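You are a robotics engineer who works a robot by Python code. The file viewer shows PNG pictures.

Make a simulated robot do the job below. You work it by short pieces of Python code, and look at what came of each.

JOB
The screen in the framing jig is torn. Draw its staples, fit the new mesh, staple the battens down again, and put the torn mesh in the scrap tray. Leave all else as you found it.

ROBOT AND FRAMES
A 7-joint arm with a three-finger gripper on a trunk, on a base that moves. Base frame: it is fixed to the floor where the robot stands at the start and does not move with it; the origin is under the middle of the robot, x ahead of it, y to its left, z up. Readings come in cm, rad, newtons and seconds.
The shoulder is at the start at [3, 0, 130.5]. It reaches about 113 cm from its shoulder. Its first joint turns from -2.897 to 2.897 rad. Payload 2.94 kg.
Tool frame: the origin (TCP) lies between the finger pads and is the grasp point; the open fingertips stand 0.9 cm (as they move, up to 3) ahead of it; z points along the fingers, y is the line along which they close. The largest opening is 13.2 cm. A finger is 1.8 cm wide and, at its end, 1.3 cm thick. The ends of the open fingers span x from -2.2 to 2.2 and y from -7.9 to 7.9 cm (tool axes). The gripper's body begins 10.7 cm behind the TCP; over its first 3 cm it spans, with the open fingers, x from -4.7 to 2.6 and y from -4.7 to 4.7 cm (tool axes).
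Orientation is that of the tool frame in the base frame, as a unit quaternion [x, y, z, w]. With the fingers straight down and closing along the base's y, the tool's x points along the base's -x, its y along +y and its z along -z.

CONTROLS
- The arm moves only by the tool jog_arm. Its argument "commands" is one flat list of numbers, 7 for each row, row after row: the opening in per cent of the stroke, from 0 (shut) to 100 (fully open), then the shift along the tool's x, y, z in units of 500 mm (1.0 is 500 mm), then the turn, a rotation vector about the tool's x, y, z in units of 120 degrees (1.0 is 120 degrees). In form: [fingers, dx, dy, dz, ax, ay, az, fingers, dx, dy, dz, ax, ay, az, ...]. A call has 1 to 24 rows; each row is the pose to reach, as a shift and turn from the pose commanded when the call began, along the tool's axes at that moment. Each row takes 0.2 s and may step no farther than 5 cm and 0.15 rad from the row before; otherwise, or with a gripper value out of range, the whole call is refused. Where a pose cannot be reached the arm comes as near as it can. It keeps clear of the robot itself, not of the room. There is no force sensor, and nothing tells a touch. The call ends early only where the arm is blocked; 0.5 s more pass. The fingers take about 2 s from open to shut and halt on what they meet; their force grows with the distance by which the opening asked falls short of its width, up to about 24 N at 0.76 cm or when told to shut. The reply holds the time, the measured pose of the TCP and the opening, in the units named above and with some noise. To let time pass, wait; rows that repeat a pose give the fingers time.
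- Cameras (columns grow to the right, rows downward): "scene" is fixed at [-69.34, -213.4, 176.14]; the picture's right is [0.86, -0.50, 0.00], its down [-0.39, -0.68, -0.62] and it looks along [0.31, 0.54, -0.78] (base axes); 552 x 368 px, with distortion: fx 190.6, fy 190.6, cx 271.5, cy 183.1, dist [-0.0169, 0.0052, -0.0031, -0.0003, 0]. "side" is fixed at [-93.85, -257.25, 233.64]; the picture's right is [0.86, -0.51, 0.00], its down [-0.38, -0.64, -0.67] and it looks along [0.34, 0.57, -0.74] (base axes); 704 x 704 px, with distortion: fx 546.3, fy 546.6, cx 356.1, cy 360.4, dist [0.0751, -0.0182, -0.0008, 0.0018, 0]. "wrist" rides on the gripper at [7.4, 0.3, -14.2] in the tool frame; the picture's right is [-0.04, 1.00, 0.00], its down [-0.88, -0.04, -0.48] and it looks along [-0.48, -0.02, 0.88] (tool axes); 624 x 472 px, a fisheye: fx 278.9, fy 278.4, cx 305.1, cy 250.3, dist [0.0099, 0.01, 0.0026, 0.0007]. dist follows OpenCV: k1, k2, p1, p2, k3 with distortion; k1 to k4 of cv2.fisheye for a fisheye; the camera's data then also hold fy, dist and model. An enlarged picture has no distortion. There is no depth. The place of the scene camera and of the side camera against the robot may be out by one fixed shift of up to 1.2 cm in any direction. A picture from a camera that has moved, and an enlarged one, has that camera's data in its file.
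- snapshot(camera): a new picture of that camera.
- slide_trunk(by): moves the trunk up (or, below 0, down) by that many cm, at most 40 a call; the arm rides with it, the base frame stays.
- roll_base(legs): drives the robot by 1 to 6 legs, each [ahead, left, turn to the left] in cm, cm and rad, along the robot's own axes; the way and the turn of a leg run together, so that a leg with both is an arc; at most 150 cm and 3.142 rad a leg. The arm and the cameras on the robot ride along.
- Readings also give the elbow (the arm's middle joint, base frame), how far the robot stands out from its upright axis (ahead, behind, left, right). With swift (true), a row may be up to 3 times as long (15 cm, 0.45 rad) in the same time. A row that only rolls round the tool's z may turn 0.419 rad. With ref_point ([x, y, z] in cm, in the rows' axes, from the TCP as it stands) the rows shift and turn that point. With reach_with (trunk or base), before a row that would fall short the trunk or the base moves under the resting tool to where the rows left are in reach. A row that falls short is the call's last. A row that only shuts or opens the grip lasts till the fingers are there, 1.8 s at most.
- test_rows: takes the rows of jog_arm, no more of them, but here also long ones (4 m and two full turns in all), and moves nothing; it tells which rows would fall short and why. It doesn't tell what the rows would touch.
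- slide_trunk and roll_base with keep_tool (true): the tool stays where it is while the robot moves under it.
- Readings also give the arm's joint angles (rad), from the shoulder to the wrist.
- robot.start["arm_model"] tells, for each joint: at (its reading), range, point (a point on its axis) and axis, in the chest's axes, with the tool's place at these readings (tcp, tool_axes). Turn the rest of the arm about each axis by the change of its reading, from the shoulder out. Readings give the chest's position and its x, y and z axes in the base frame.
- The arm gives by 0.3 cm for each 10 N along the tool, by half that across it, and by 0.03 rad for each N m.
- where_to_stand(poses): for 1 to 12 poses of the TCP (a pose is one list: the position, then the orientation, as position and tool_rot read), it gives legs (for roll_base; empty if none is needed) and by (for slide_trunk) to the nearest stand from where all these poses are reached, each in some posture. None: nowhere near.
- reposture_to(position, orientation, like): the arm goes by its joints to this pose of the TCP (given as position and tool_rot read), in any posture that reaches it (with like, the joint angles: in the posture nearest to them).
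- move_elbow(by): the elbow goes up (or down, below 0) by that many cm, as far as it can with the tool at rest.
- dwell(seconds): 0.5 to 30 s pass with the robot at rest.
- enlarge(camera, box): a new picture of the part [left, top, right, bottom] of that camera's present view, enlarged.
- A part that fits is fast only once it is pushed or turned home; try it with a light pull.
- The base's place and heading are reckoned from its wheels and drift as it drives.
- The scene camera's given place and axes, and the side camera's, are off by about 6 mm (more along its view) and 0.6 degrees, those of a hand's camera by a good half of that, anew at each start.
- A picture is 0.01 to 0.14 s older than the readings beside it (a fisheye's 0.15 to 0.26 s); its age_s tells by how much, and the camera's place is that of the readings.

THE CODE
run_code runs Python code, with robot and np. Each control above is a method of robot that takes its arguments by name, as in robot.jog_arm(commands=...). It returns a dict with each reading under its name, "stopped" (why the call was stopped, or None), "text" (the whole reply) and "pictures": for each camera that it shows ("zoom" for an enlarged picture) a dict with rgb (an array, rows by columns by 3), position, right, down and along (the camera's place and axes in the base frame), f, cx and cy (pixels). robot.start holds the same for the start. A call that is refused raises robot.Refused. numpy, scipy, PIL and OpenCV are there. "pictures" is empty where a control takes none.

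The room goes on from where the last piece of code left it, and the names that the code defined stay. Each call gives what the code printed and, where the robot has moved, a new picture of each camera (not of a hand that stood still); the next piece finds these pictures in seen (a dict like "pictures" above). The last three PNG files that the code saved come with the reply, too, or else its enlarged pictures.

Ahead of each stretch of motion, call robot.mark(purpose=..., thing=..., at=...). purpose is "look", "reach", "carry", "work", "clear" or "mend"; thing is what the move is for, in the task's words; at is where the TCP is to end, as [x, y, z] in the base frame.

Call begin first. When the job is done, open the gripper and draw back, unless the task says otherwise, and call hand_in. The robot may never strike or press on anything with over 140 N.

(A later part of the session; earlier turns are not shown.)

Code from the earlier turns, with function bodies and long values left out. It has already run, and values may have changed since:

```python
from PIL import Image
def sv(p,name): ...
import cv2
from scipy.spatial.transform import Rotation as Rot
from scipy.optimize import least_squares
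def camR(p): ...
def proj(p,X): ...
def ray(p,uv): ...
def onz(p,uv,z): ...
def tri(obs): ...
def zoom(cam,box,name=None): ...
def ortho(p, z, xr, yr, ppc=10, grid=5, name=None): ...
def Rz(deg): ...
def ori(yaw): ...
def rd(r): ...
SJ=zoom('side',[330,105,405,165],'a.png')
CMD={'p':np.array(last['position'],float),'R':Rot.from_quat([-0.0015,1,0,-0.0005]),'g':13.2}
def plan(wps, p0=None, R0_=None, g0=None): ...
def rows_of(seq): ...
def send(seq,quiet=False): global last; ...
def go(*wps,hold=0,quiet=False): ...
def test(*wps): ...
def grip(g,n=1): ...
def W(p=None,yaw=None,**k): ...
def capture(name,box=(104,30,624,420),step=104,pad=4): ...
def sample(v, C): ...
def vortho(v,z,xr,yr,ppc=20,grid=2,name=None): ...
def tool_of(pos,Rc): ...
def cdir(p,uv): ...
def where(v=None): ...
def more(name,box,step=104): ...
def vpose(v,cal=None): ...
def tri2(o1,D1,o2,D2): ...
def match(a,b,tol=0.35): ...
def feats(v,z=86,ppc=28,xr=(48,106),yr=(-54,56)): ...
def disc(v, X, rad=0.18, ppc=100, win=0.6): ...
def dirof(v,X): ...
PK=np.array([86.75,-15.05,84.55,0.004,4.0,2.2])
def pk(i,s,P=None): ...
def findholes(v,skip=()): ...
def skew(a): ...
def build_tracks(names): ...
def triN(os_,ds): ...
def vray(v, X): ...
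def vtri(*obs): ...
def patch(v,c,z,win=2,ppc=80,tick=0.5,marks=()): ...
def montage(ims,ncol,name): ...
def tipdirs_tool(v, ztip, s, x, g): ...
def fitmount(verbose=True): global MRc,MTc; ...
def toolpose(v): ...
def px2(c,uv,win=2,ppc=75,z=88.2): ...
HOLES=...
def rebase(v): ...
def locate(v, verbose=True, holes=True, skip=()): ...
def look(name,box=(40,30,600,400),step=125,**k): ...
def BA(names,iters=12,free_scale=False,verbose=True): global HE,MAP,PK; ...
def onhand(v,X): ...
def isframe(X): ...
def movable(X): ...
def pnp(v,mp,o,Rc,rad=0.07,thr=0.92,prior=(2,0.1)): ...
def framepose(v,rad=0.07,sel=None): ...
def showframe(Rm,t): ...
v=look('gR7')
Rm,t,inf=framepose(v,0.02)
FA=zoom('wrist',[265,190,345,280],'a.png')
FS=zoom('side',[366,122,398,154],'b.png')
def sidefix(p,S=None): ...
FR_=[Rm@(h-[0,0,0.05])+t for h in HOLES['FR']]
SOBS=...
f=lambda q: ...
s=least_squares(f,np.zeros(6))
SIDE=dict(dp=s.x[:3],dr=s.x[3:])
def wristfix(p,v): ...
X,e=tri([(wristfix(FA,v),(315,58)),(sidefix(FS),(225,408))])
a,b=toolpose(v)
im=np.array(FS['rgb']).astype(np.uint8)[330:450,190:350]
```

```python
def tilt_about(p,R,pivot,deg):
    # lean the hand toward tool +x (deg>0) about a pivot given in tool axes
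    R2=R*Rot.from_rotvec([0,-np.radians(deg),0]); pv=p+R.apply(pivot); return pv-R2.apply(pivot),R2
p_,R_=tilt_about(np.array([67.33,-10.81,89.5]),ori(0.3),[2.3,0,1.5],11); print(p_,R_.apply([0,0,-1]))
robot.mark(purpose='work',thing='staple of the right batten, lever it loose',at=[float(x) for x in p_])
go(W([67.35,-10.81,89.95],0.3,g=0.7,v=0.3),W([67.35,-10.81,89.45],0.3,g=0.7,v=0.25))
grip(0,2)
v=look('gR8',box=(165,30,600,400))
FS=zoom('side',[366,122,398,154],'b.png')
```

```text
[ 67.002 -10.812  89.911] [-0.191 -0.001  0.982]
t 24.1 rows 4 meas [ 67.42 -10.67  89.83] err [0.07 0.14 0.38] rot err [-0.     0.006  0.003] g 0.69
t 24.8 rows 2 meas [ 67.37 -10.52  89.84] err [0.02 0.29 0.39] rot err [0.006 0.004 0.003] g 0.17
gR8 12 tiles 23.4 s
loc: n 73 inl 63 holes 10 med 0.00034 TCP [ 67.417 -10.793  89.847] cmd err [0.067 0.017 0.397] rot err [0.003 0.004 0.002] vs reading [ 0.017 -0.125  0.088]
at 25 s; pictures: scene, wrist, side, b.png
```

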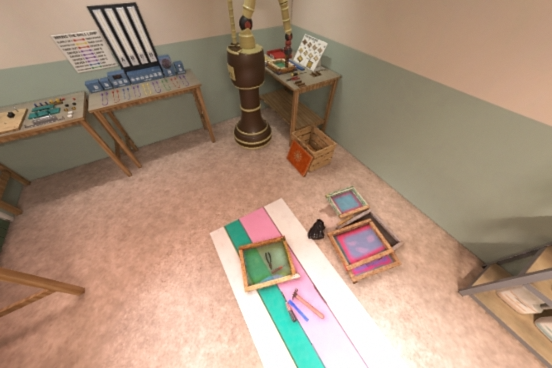

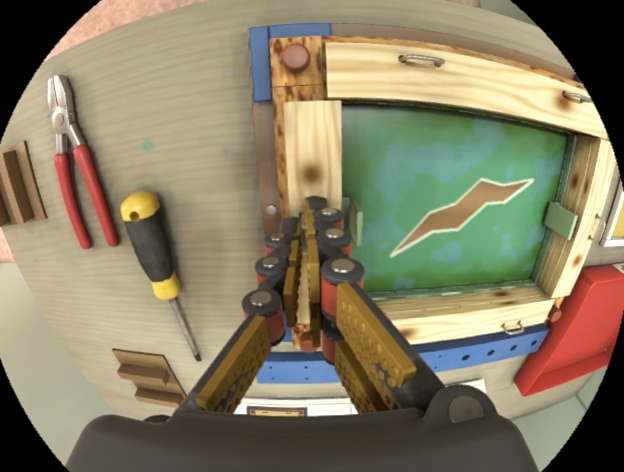

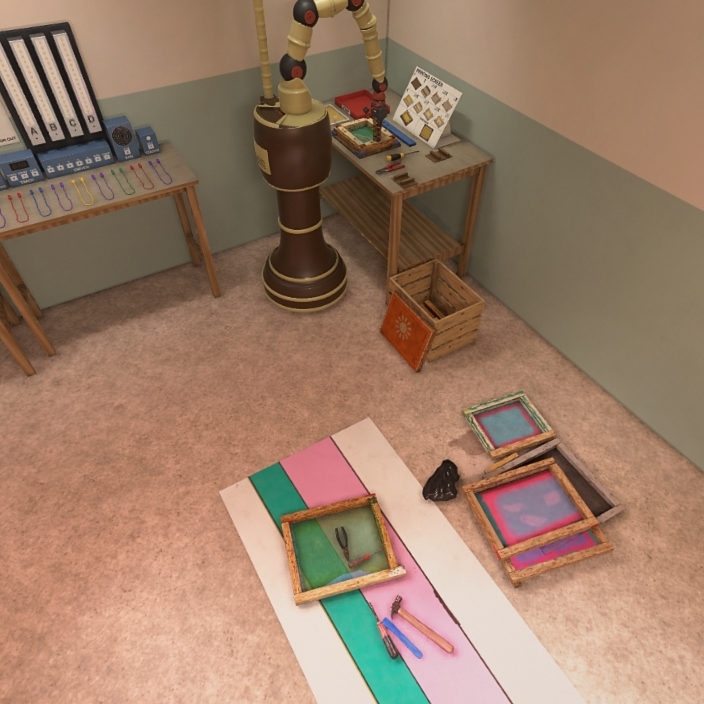

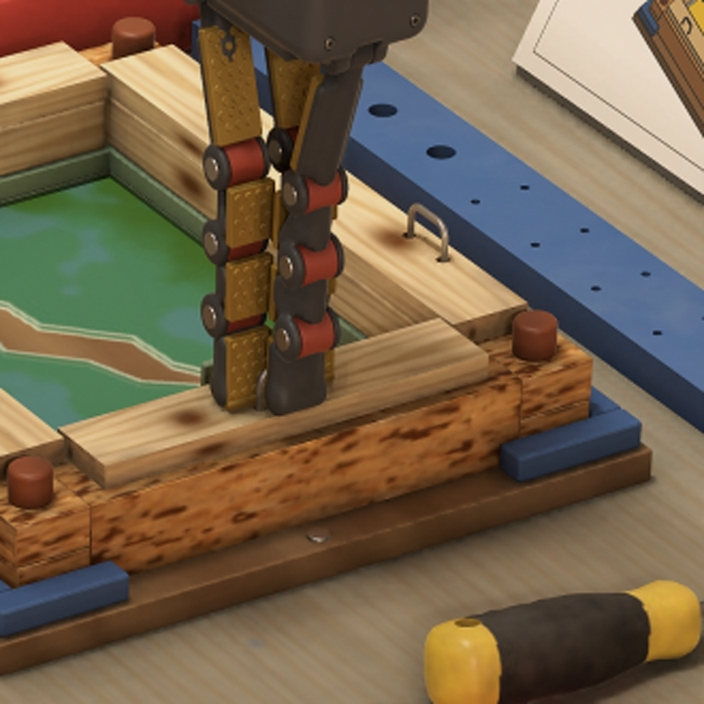

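```python
def rock(deg,pivot=(2.2,0,1.7),n=5,dz=0,hold=2):
    p0,R0c=CMD['p'].copy(),CMD['R']; seq=[]
    for k in range(1,n+1):
        s=0.5-0.5*np.cos(np.pi*k/n); p,R=tilt_about(p0,R0c,np.array(pivot),deg*s); seq.append((p+[0,0,dz*s],R,CMD['g']))
    return send(seq+[seq[-1]]*hold)
PRE=(CMD['p'].copy(),CMD['R'])
rock(11,dz=0.1)
v=look('gR9',box=(165,30,600,400))
Rm,t,inf=framepose(v,0.02); print(inf,Rot.from_matrix(Rm).as_rotvec()); showframe(Rm,t)
FA=zoom('wrist',[265,190,345,280],'a.png')
FS=zoom('side',[366,122,398,154],'b.png')
im=np.array(FS['rgb']).astype(np.uint8)[330:450,190:350]; Image.fromarray(cv2.resize(im,None,fx=6,fy=6,interpolation=cv2.INTER_CUBIC)).save('c.png')
```

```text
t 26.3 rows 7 meas [ 66.95 -10.61  90.1 ] err [-0.035  0.202  0.161] rot err [0.009 0.018 0.002] g 0.17
gR9 12 tiles 23.8 s
loc: n 74 inl 56 holes 9 med 0.00044 TCP [ 67.063 -10.811  90.181] cmd err [0.078 0.    0.242] rot err [0.011 0.019 0.003] vs reading [0.262 0.048 0.127]
(105, 33) [-0.    -0.001  0.002]
NR [ 0.14   0.115 -0.006]
FR [0.14  0.156 0.01 ]
NL [ 0.088  0.114 -0.02 ]
FL [ 0.088  0.156 -0.003]
at 26 s; pictures: scene, wrist, side, a.png, b.png, c.png
```

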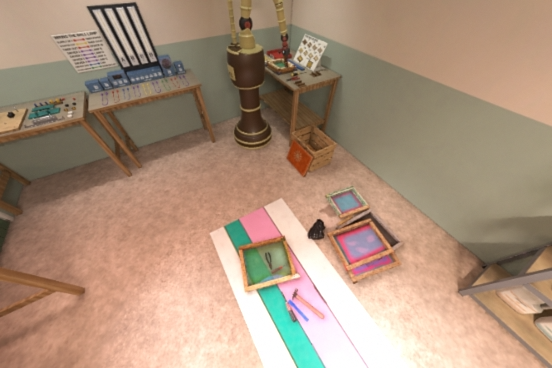

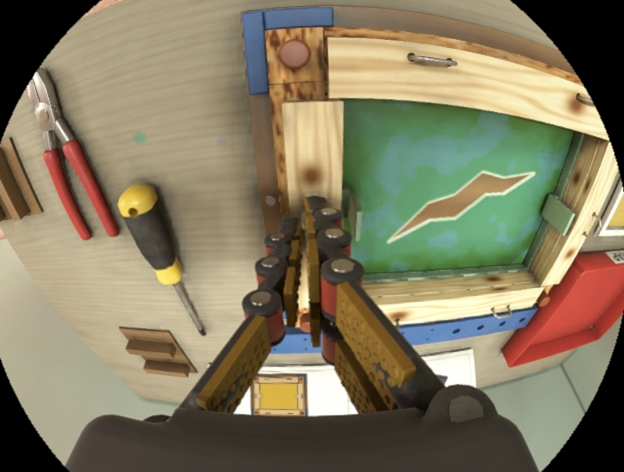

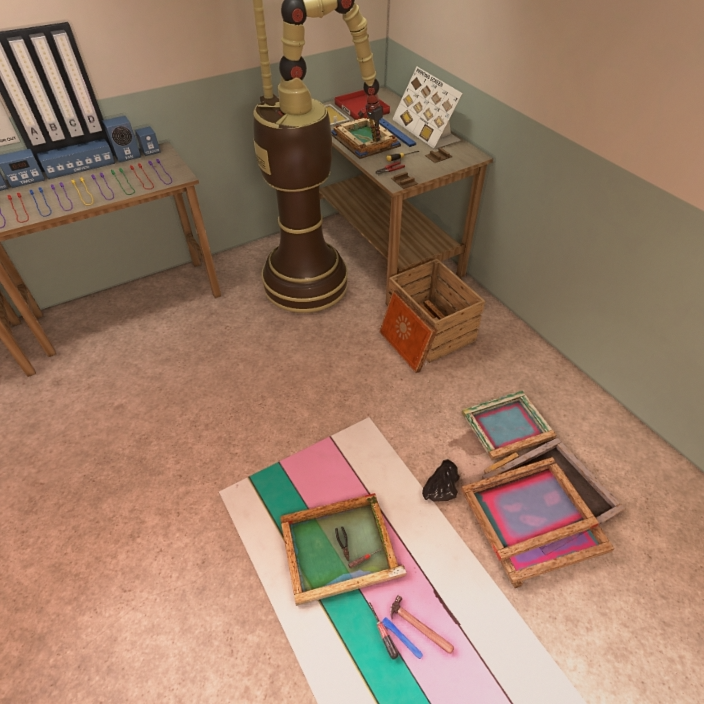

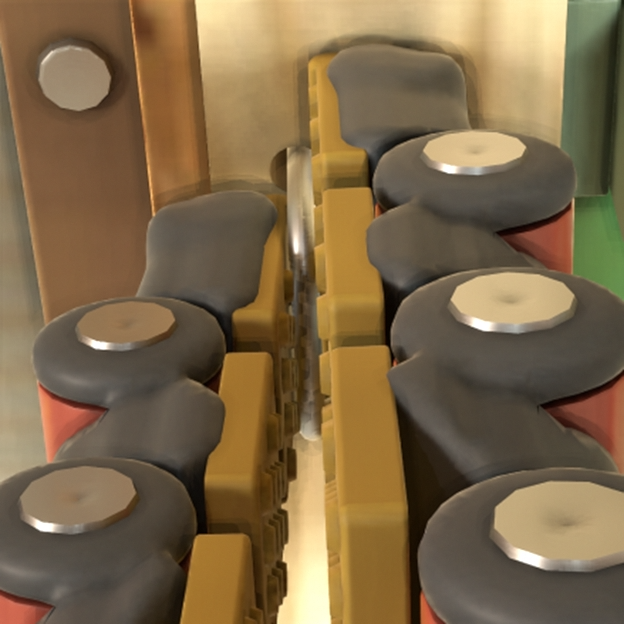

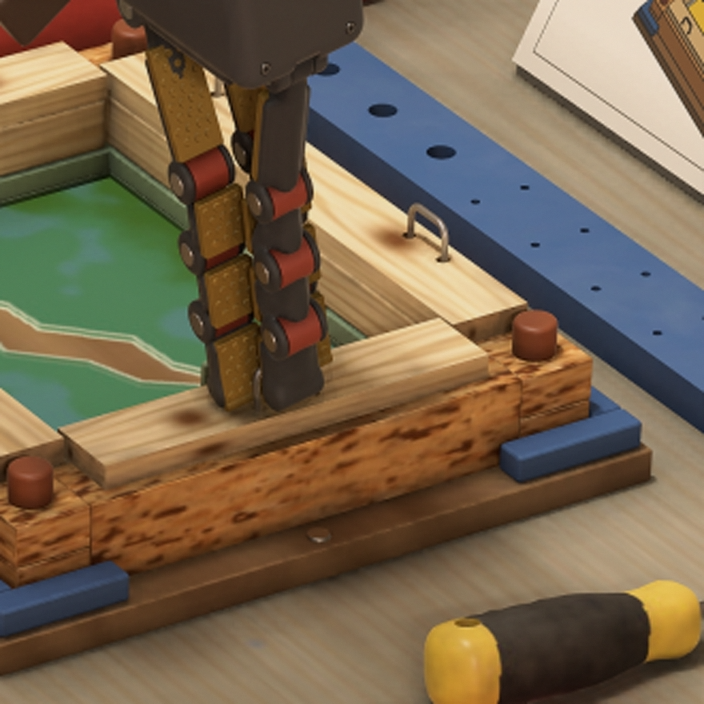

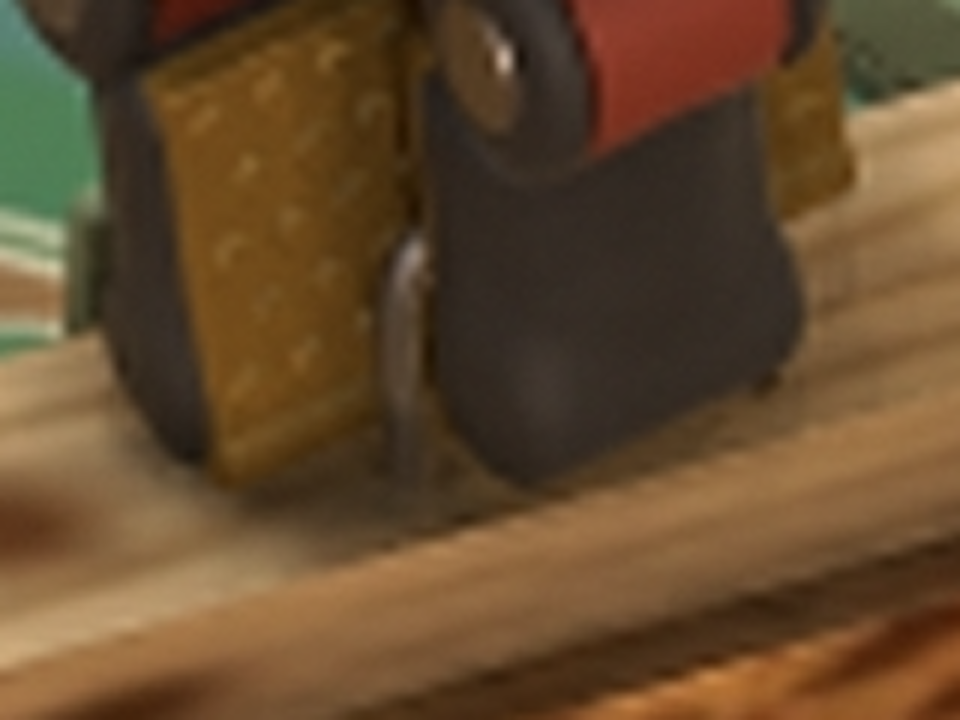

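```python
robot.mark(purpose='work',thing='staple of the right batten, draw it',at=[67.33,-10.81,91.0])
grip(0.9,1)
go(W([67.33,-10.81,90.3],0.3,g=0.9,v=0.3),hold=2)
v=look('gR10',box=(165,30,600,400))
FA=zoom('wrist',[265,190,345,280],'a.png')
FS=zoom('side',[366,122,398,154],'b.png')
im=np.array(FS['rgb']).astype(np.uint8)[330:450,190:350]; Image.fromarray(cv2.resize(im,None,fx=6,fy=6,interpolation=cv2.INTER_CUBIC)).save('c.png')
```

```text
t 27.5 rows 1 meas [ 66.94 -10.57  90.06] err [-0.045  0.242  0.121] rot err [0.003 0.012 0.003] g 0.74
t 28.9 rows 6 meas [ 67.31 -10.57  90.14] err [-0.02  0.24 -0.16] rot err [-0.004 -0.     0.003] g 0.79
gR10 12 tiles 23.1 s
loc: n 82 inl 62 holes 11 med 0.00036 TCP [ 67.24  -10.846  90.285] cmd err [-0.09  -0.036 -0.015] rot err [-0.003  0.001  0.002] vs reading [-0.205  0.037  0.09 ]
at 29 s; pictures: scene, wrist, side, a.png, b.png, c.png
```

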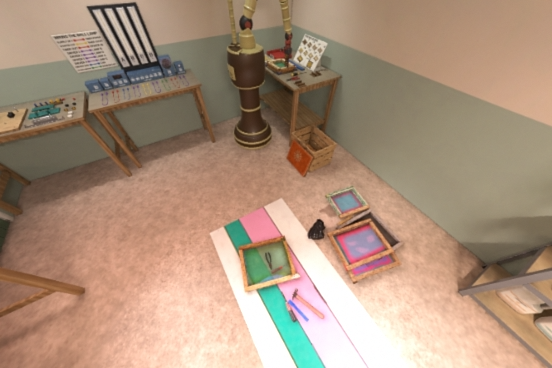

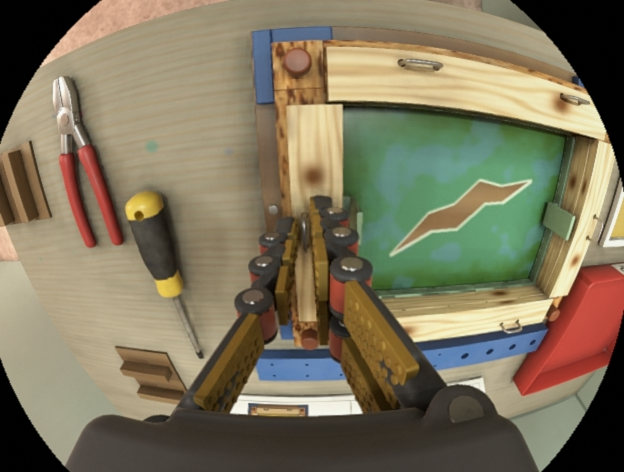

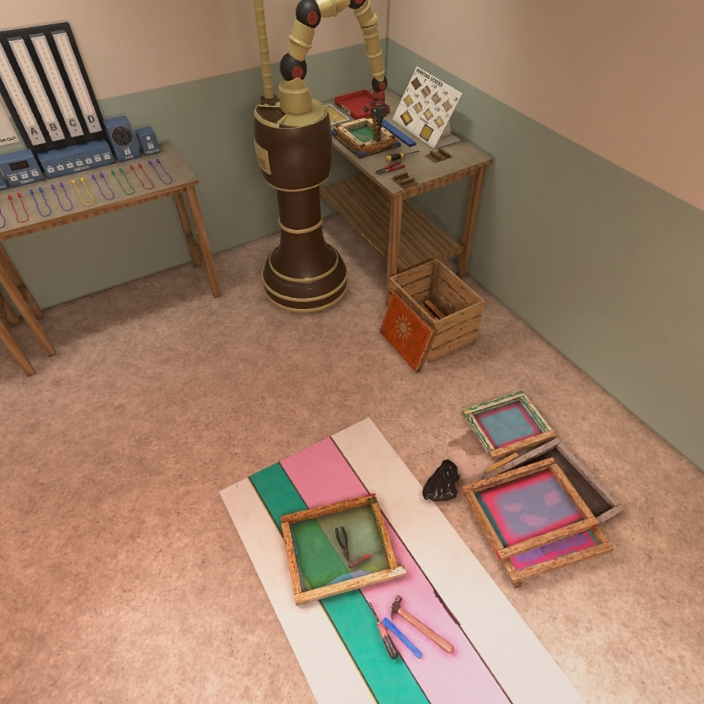

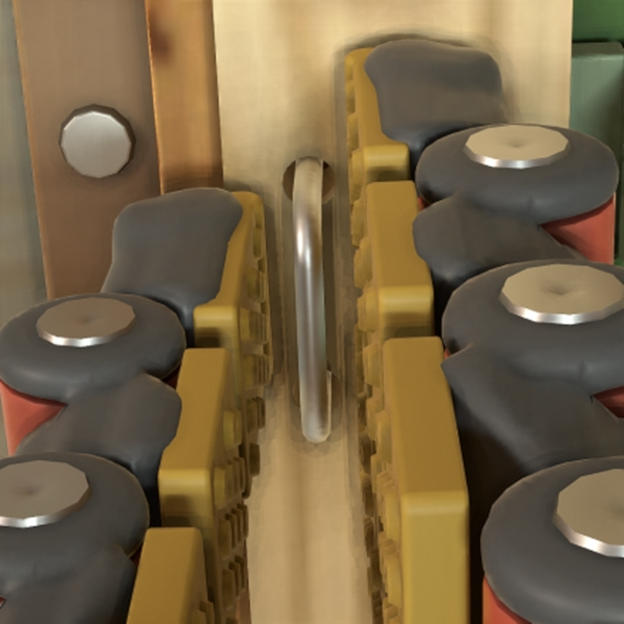

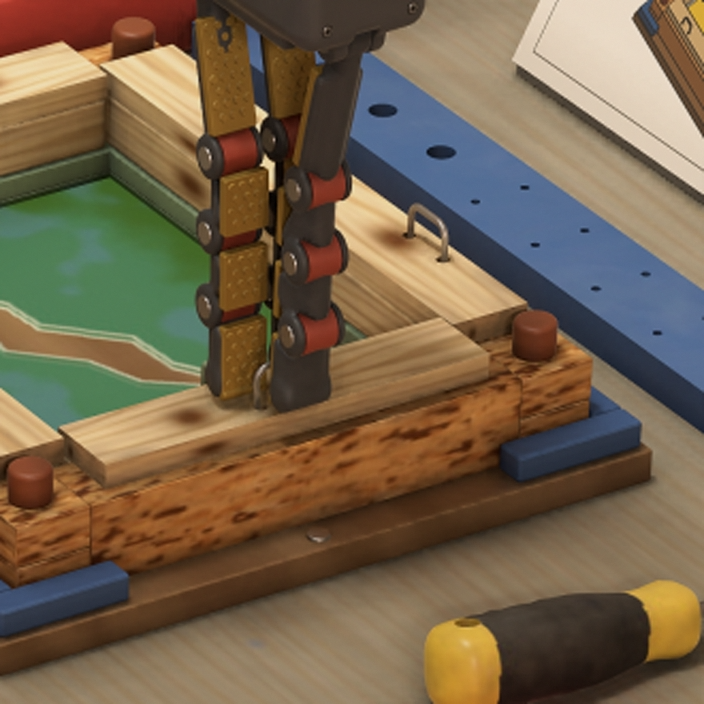

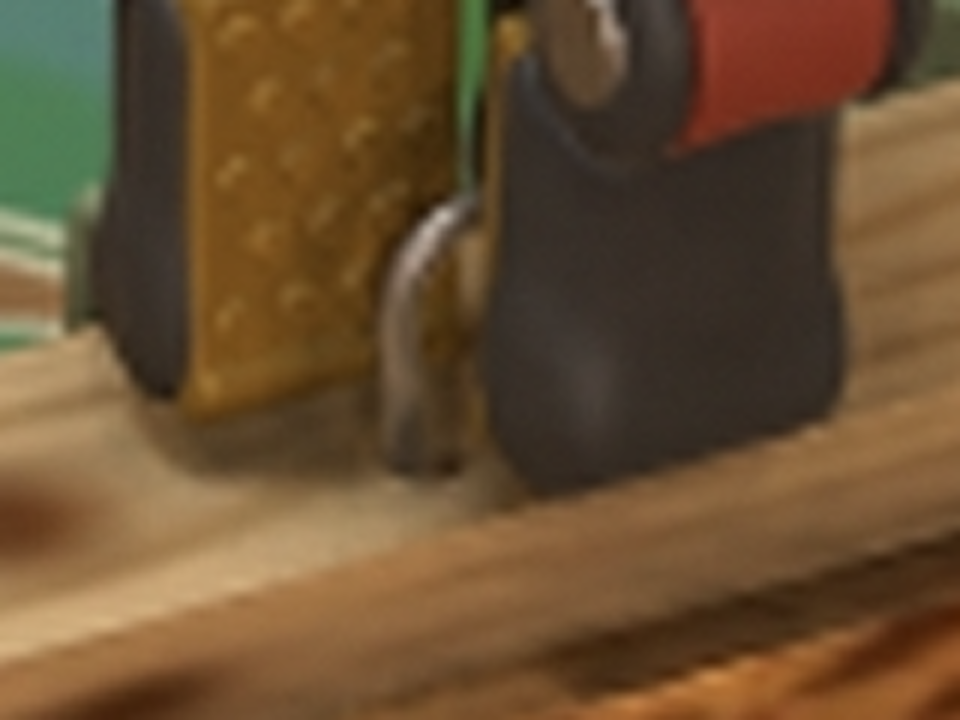

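```python
grip(0,1)
go(W(CMD['p']+[0,0,0.7],v=0.25),hold=2)
v=look('gR11',box=(165,30,600,400))
Rm,t,inf=framepose(v,0.04); print(inf,Rot.from_matrix(Rm).as_rotvec()); showframe(Rm,t)
FA=zoom('wrist',[265,190,345,280],'a.png')
FS=zoom('side',[366,122,398,154],'b.png')
im=np.array(FS['rgb']).astype(np.uint8)[330:450,190:350]; Image.fromarray(cv2.resize(im,None,fx=6,fy=6,interpolation=cv2.INTER_CUBIC)).save('c.png')
```

```text
t 29.9 rows 1 meas [ 67.29 -10.55  90.19] err [-0.04  0.26 -0.11] rot err [-0.004  0.002  0.003] g 0.24
t 31.4 rows 7 meas [ 67.19 -10.57  90.61] err [-0.14  0.24 -0.39] rot err [-0.004  0.002  0.003] g 0.22
gR11 12 tiles 23.7 s
loc: n 86 inl 70 holes 10 med 0.00030 TCP [ 67.347 -10.817  90.804] cmd err [ 0.017 -0.007 -0.196] rot err [-0.003  0.003  0.002] vs reading [0.116 0.043 0.122]
(174, 79) [-0.022  0.002  0.004]
NR [ 0.161 -0.011  0.665]
FR [0.16  0.077 0.626]
NL [ 0.049 -0.019  0.025]
FL [ 0.049  0.069 -0.014]
at 31 s; pictures: scene, wrist, side, a.png, b.png, c.png
```

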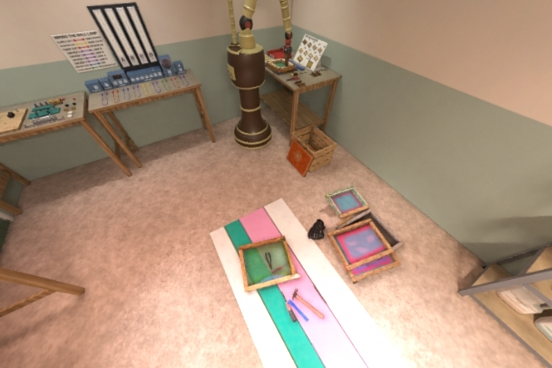

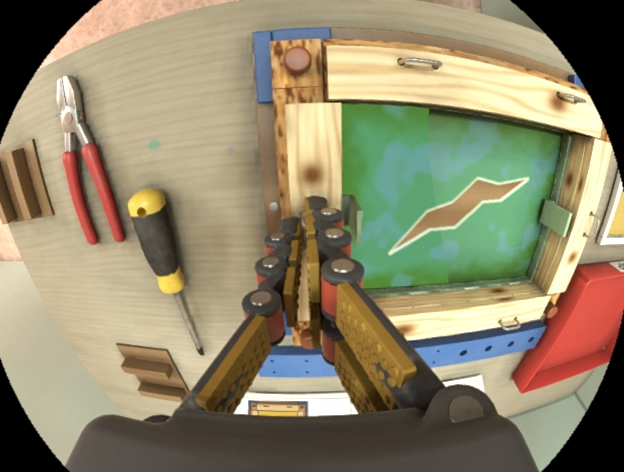

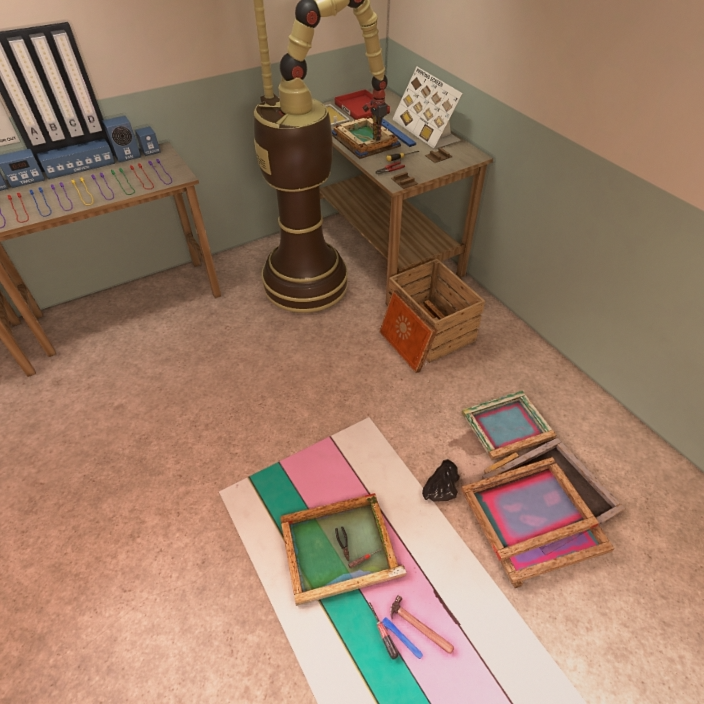

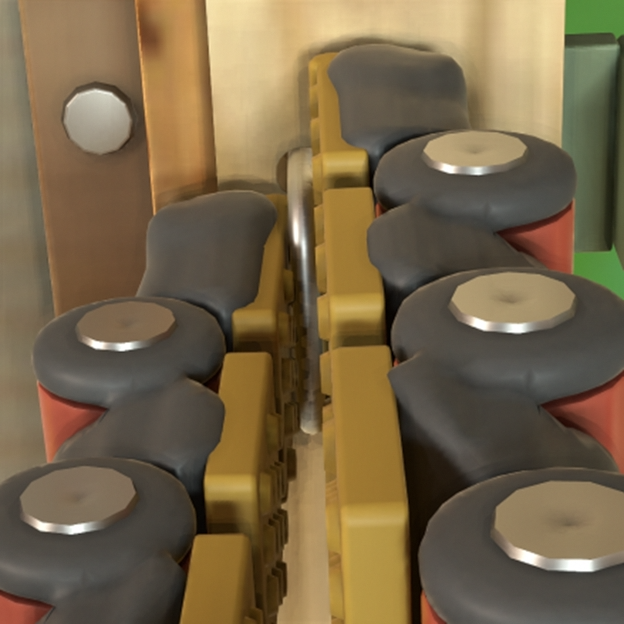

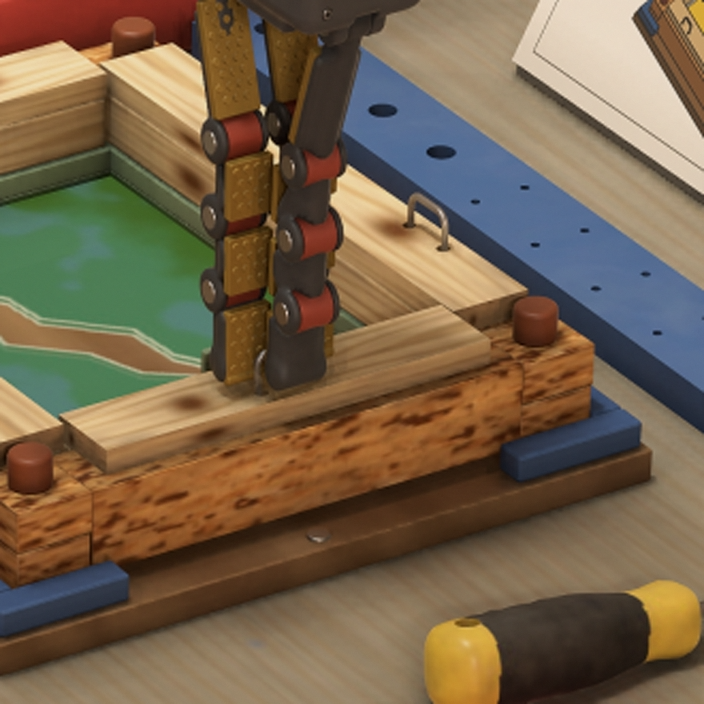

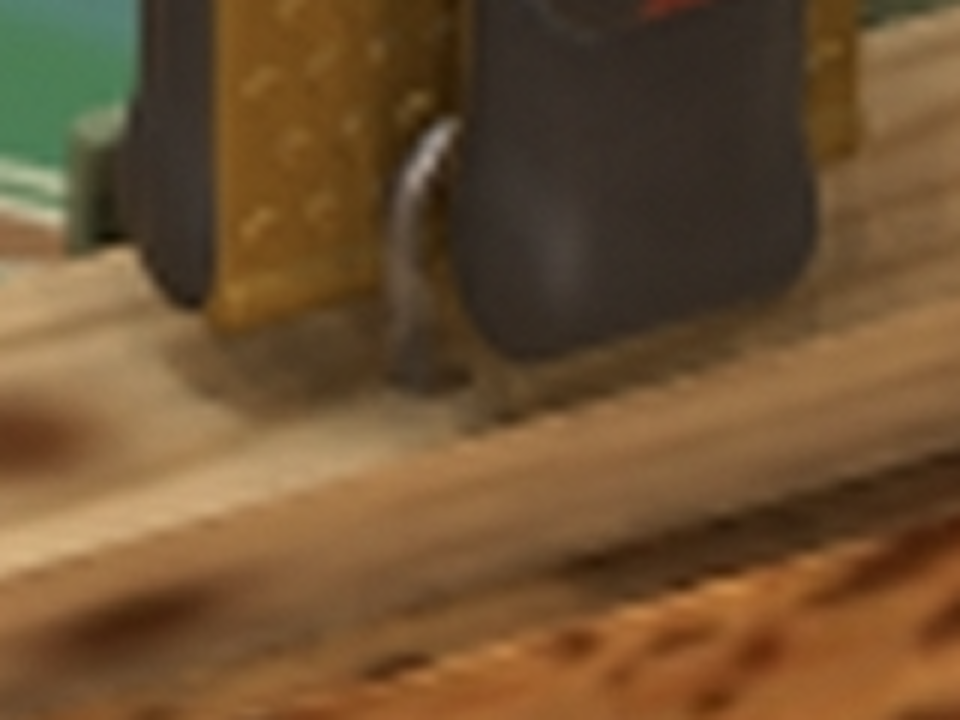

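```python
def wiggle(angles,pivot=(0,0,3.0),rise=0.0,hold=2):
    p0,R0c=CMD['p'].copy(),CMD['R']; seq=[]; n=len(angles)
    for k,a in enumerate(angles):
        p,R=tilt_about(p0,R0c,np.array(pivot),a); seq.append((p+[0,0,rise*(k+1)/n],R,CMD['g']))
    return send(seq+[seq[-1]]*hold)
robot.mark(purpose='work',thing='staple of the right batten, rock it out',at=[67.33,-10.81,91.0])
wiggle([-3,-7,-7,-2,3,3,-2,-7,-7,-2,3,3,-2])
v=look('gR12',box=(165,30,600,400))
Rm,t,inf=framepose(v,0.04); print(inf,Rot.from_matrix(Rm).as_rotvec()); showframe(Rm,t)
FA=zoom('wrist',[265,190,345,280],'a.png')
FS=zoom('side',[366,122,398,154],'b.png')
im=np.array(FS['rgb']).astype(np.uint8)[330:450,190:350]; Image.fromarray(cv2.resize(im,None,fx=6,fy=6,interpolation=cv2.INTER_CUBIC)).save('c.png')
```

```text
t 34.5 rows 15 meas [ 67.42 -10.57  90.79] err [-0.015  0.239 -0.208] rot err [-0.002 -0.003  0.003] g 0.24
gR12 12 tiles 23.1 s
loc: n 70 inl 55 holes 10 med 0.00042 TCP [ 67.49  -10.771  90.912] cmd err [ 0.056  0.038 -0.086] rot err [-0.001  0.002  0.002] vs reading [ 0.079 -0.09   0.091]
(181, 79) [-0.    -0.001  0.003]
NR [ 0.131  0.042 -0.011]
FR [0.131 0.109 0.02 ]
NL [ 0.047  0.042 -0.023]
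FL [0.047 0.109 0.008]
at 35 s; pictures: scene, wrist, side, a.png, b.png, c.png
```

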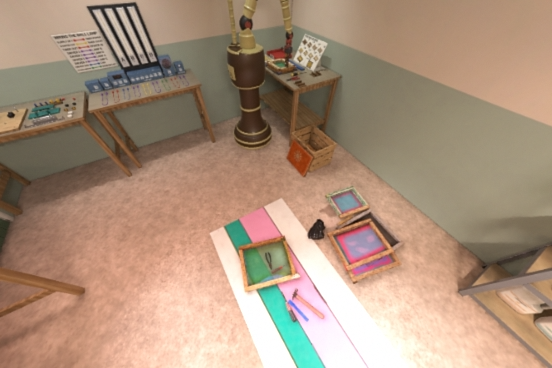

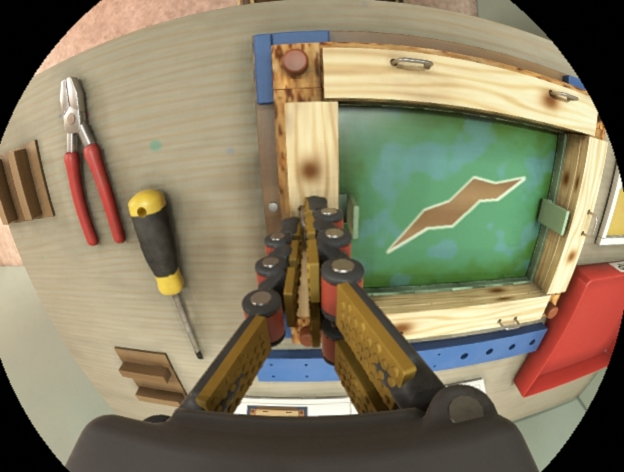

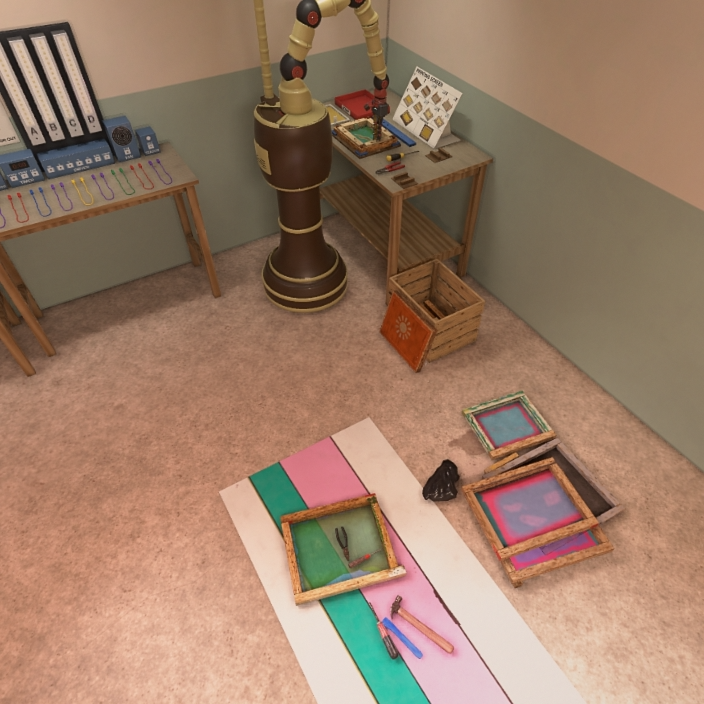

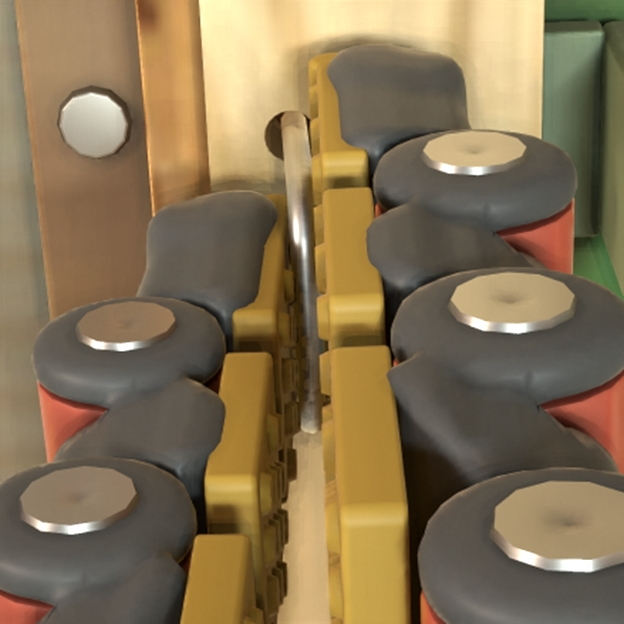

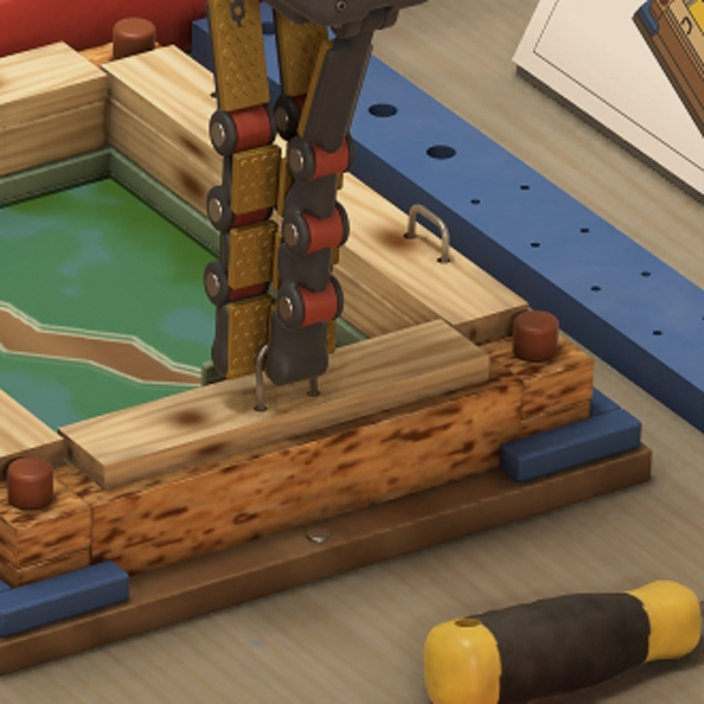

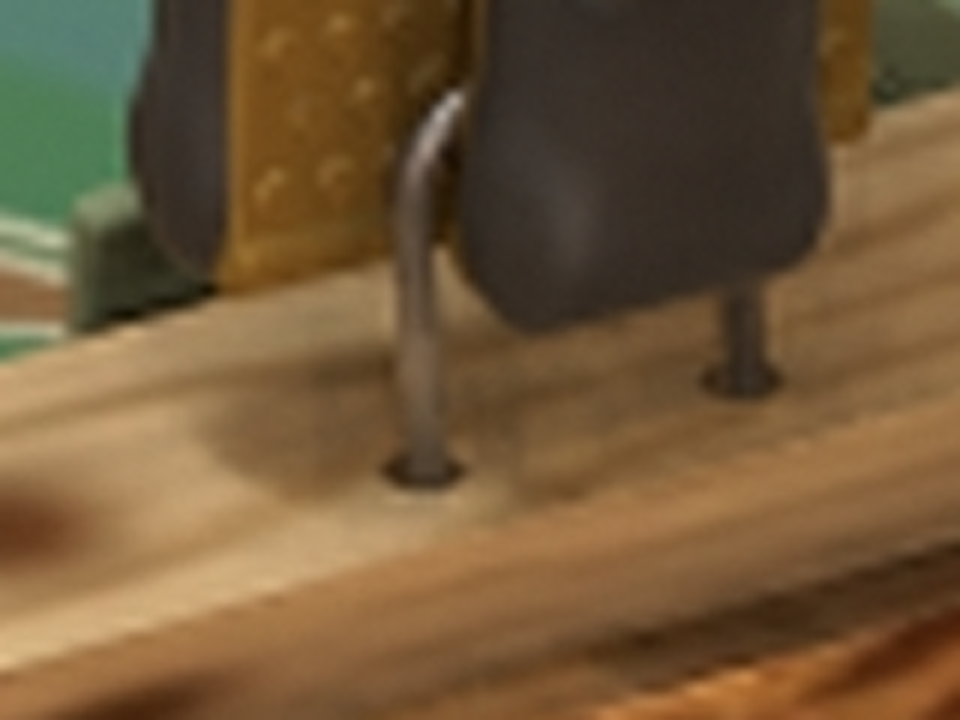

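```python
go(W(CMD['p']+[0,0,0.75],v=0.3),hold=2)
v=look('gR13',box=(165,30,600,400))
Rm,t,inf=framepose(v,0.04); print(inf,Rot.from_matrix(Rm).as_rotvec()); showframe(Rm,t)
FA=zoom('wrist',[265,190,345,280],'a.png')
FS=zoom('side',[366,122,398,154],'b.png')
im=np.array(FS['rgb']).astype(np.uint8)[330:450,190:350]; Image.fromarray(cv2.resize(im,None,fx=6,fy=6,interpolation=cv2.INTER_CUBIC)).save('c.png')
```

```text
t 35.8 rows 6 meas [ 67.4  -10.56  91.63] err [-0.035  0.249 -0.118] rot err [-0.004 -0.005  0.003] g 0.24
gR13 12 tiles 23.3 s
loc: n 87 inl 71 holes 10 med 0.00031 TCP [ 67.444 -10.833  91.746] cmd err [ 0.009 -0.023 -0.002] rot err [-0.001 -0.004  0.001] vs reading [0.034 0.004 0.143]
(171, 86) [-0.003 -0.001  0.003]
NR [ 0.14  -0.027  0.11 ]
FR [0.14  0.041 0.134]
NL [ 0.054 -0.027  0.026]
FL [0.054 0.041 0.049]
at 36 s; pictures: scene, wrist, side, a.png, b.png, c.png
```

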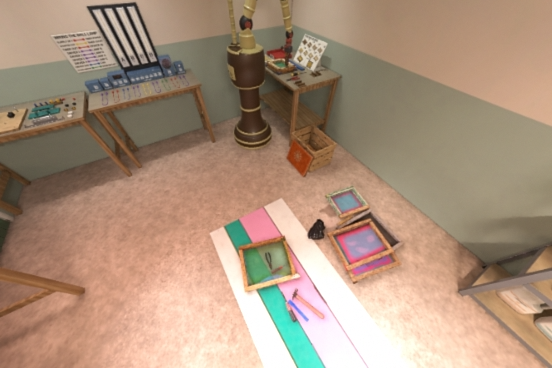

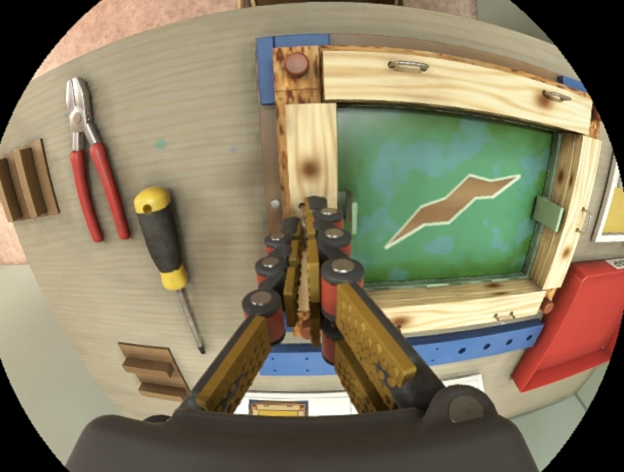

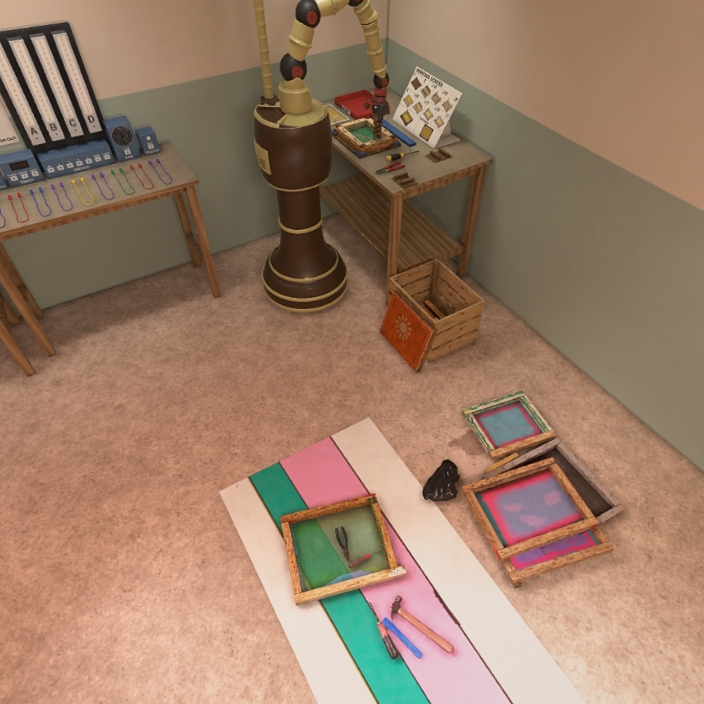

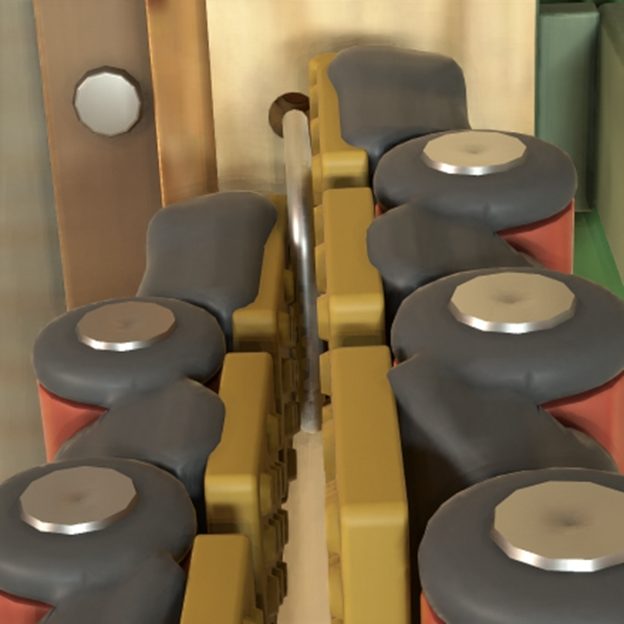

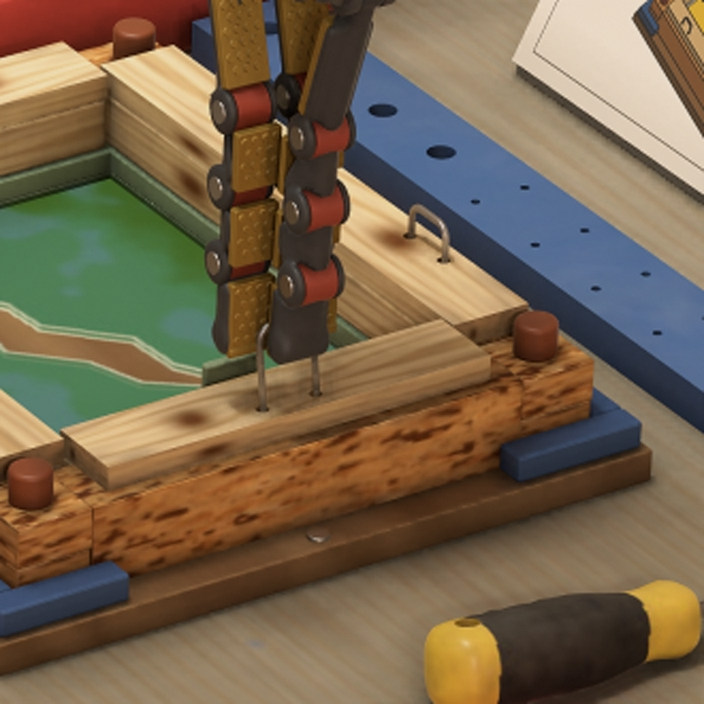

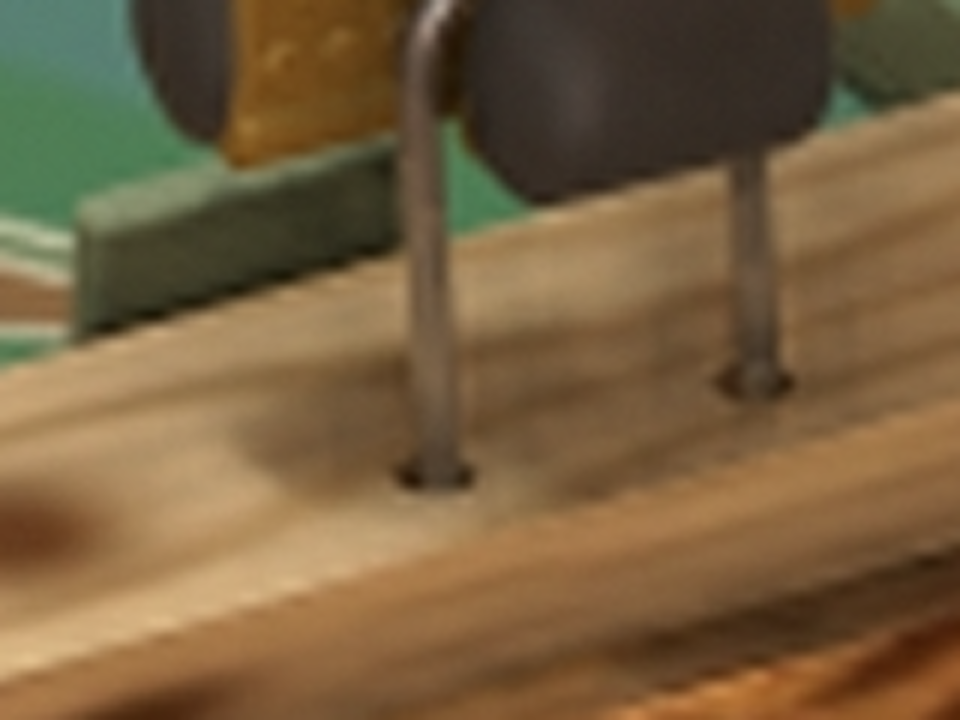

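```python
vv=proj(sidefix(FS),[[66.2,-10.9,88.15],[66.2,-10.9,90.15]]); print(vv, np.degrees(np.arctan2(vv[1,0]-vv[0,0],vv[0,1]-vv[1,1])))
def sp6(u,v_): return (190+(u+0.5)/6-0.5,330+(v_+0.5)/6-0.5)
a,b=toolpose(v); Wf=wristfix(FA,v); Sf=sidefix(FS)
print('hole near',tri([(Wf,(290,114)),(Sf,sp6(435,474))]))
# leg plane from the wrist picture
for uv in [(295,114),(297,150),(300,200),(303,250),(308,340),(311,425)]:
    d=MRc.T@cdir(FA,uv); print(uv,'at x=1.0',MTc+d*(1.0-MTc[0])/d[0],'at z=0.75',MTc+d*(0.75-MTc[2])/d[2])
for uv in [sp6(420,130),sp6(435,470),sp6(750,160),sp6(760,385)]:
    o,d=ray(Sf,uv); o=b.inv().apply(o-a); d=b.inv().apply(d); print(o+d*(0-o[1])/d[1])
F2=zoom('wrist',[290,198,320,228],'a.png')
```

```text
[[260.932 409.814]
 [262.158 354.937]] 1.2798493062887593
hole near (array([ 66.199, -11.014,  88.253]), [0.023, 0.023])
(295, 114) at x=1.0 [ 1.    -0.143  3.857] at z=0.75 [ 2.087 -0.033  0.75 ]
(297, 150) at x=1.0 [ 1.    -0.105  2.832] at z=0.75 [ 1.772 -0.031  0.75 ]
(300, 200) at x=1.0 [ 1.    -0.056  1.561] at z=0.75 [ 1.325 -0.027  0.75 ]
(303, 250) at x=1.0 [ 1.    -0.012  0.438] at z=0.75 [ 0.865 -0.023  0.75 ]
(308, 340) at x=1.0 [ 1.     0.051 -1.283] at z=0.75 [ 0.006 -0.019  0.75 ]
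(311, 425) at x=1.0 [ 1.     0.089 -2.632] at z=0.75 [-0.846 -0.031  0.75 ]
[1.272 0.    1.507]
[1.051 0.    3.607]
[-1.067  0.     2.233]
[-1.223 -0.     3.629]
at 36 s; pictures: a.png
```

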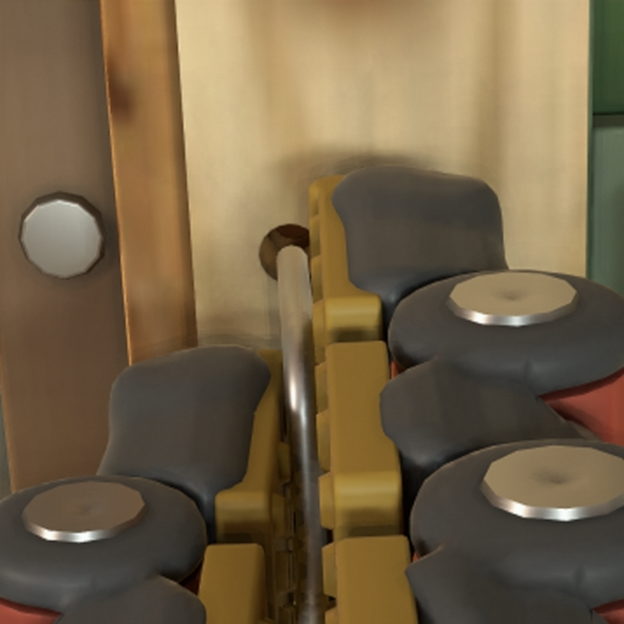

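```python
def frame_from(zax,xax):
    z=np.array(zax,float);z/=np.linalg.norm(z);x=np.array(xax,float);x-=z*(x@z);x/=np.linalg.norm(x); return Rot.from_matrix(np.c_[x,np.cross(z,x),z])
def tool_for(obj,p,R):
    # obj=(position,rotation) in the tool frame; gives the TCP pose that puts it at p,R
    Rt=R*obj[1].inv(); return np.asarray(p,float)-Rt.apply(obj[0]),Rt
ST=(np.array([-0.03,-0.14,3.68]),frame_from([-0.08,-0.038,1],[1,0,0.08]))
PYAW=np.degrees(PK[3])
pt,Rt=tool_for(ST,pk(0,0)+[0,0,0.7],ori(PYAW)); print(pt)
robot.mark(purpose='carry',thing='staple, to the parking block',at=[float(x) for x in pt])
go(W(CMD['p']+[0,0,2.8],v=1.5,r=1.5),dict(p=[84,-15.2,93.8],R=Rt,v=4,r=3),dict(p=pt,R=Rt,v=1.5),hold=2)
v=look('pR0',box=(40,30,600,400))
FA=zoom('wrist',[265,170,345,260],'a.png')
FS=zoom('side',[398,124,422,148],'b.png')
```

```text
[ 87.098 -15.376  88.708]
t 38.7 rows 14 meas [ 87.09 -15.21  88.52] err [-0.008  0.166 -0.188] rot err [-0.002 -0.004 -0.001] g 0.24
pR0 15 tiles 24.2 s
loc: n 28 inl 3 holes 13 med 0.00145 TCP [ 87.069 -15.46   88.581] cmd err [-0.029 -0.084 -0.127] rot err [-0.002 -0.     0.001] vs reading [ 0.086 -0.036  0.026]
at 39 s; pictures: scene, wrist, side, a.png, b.png
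```

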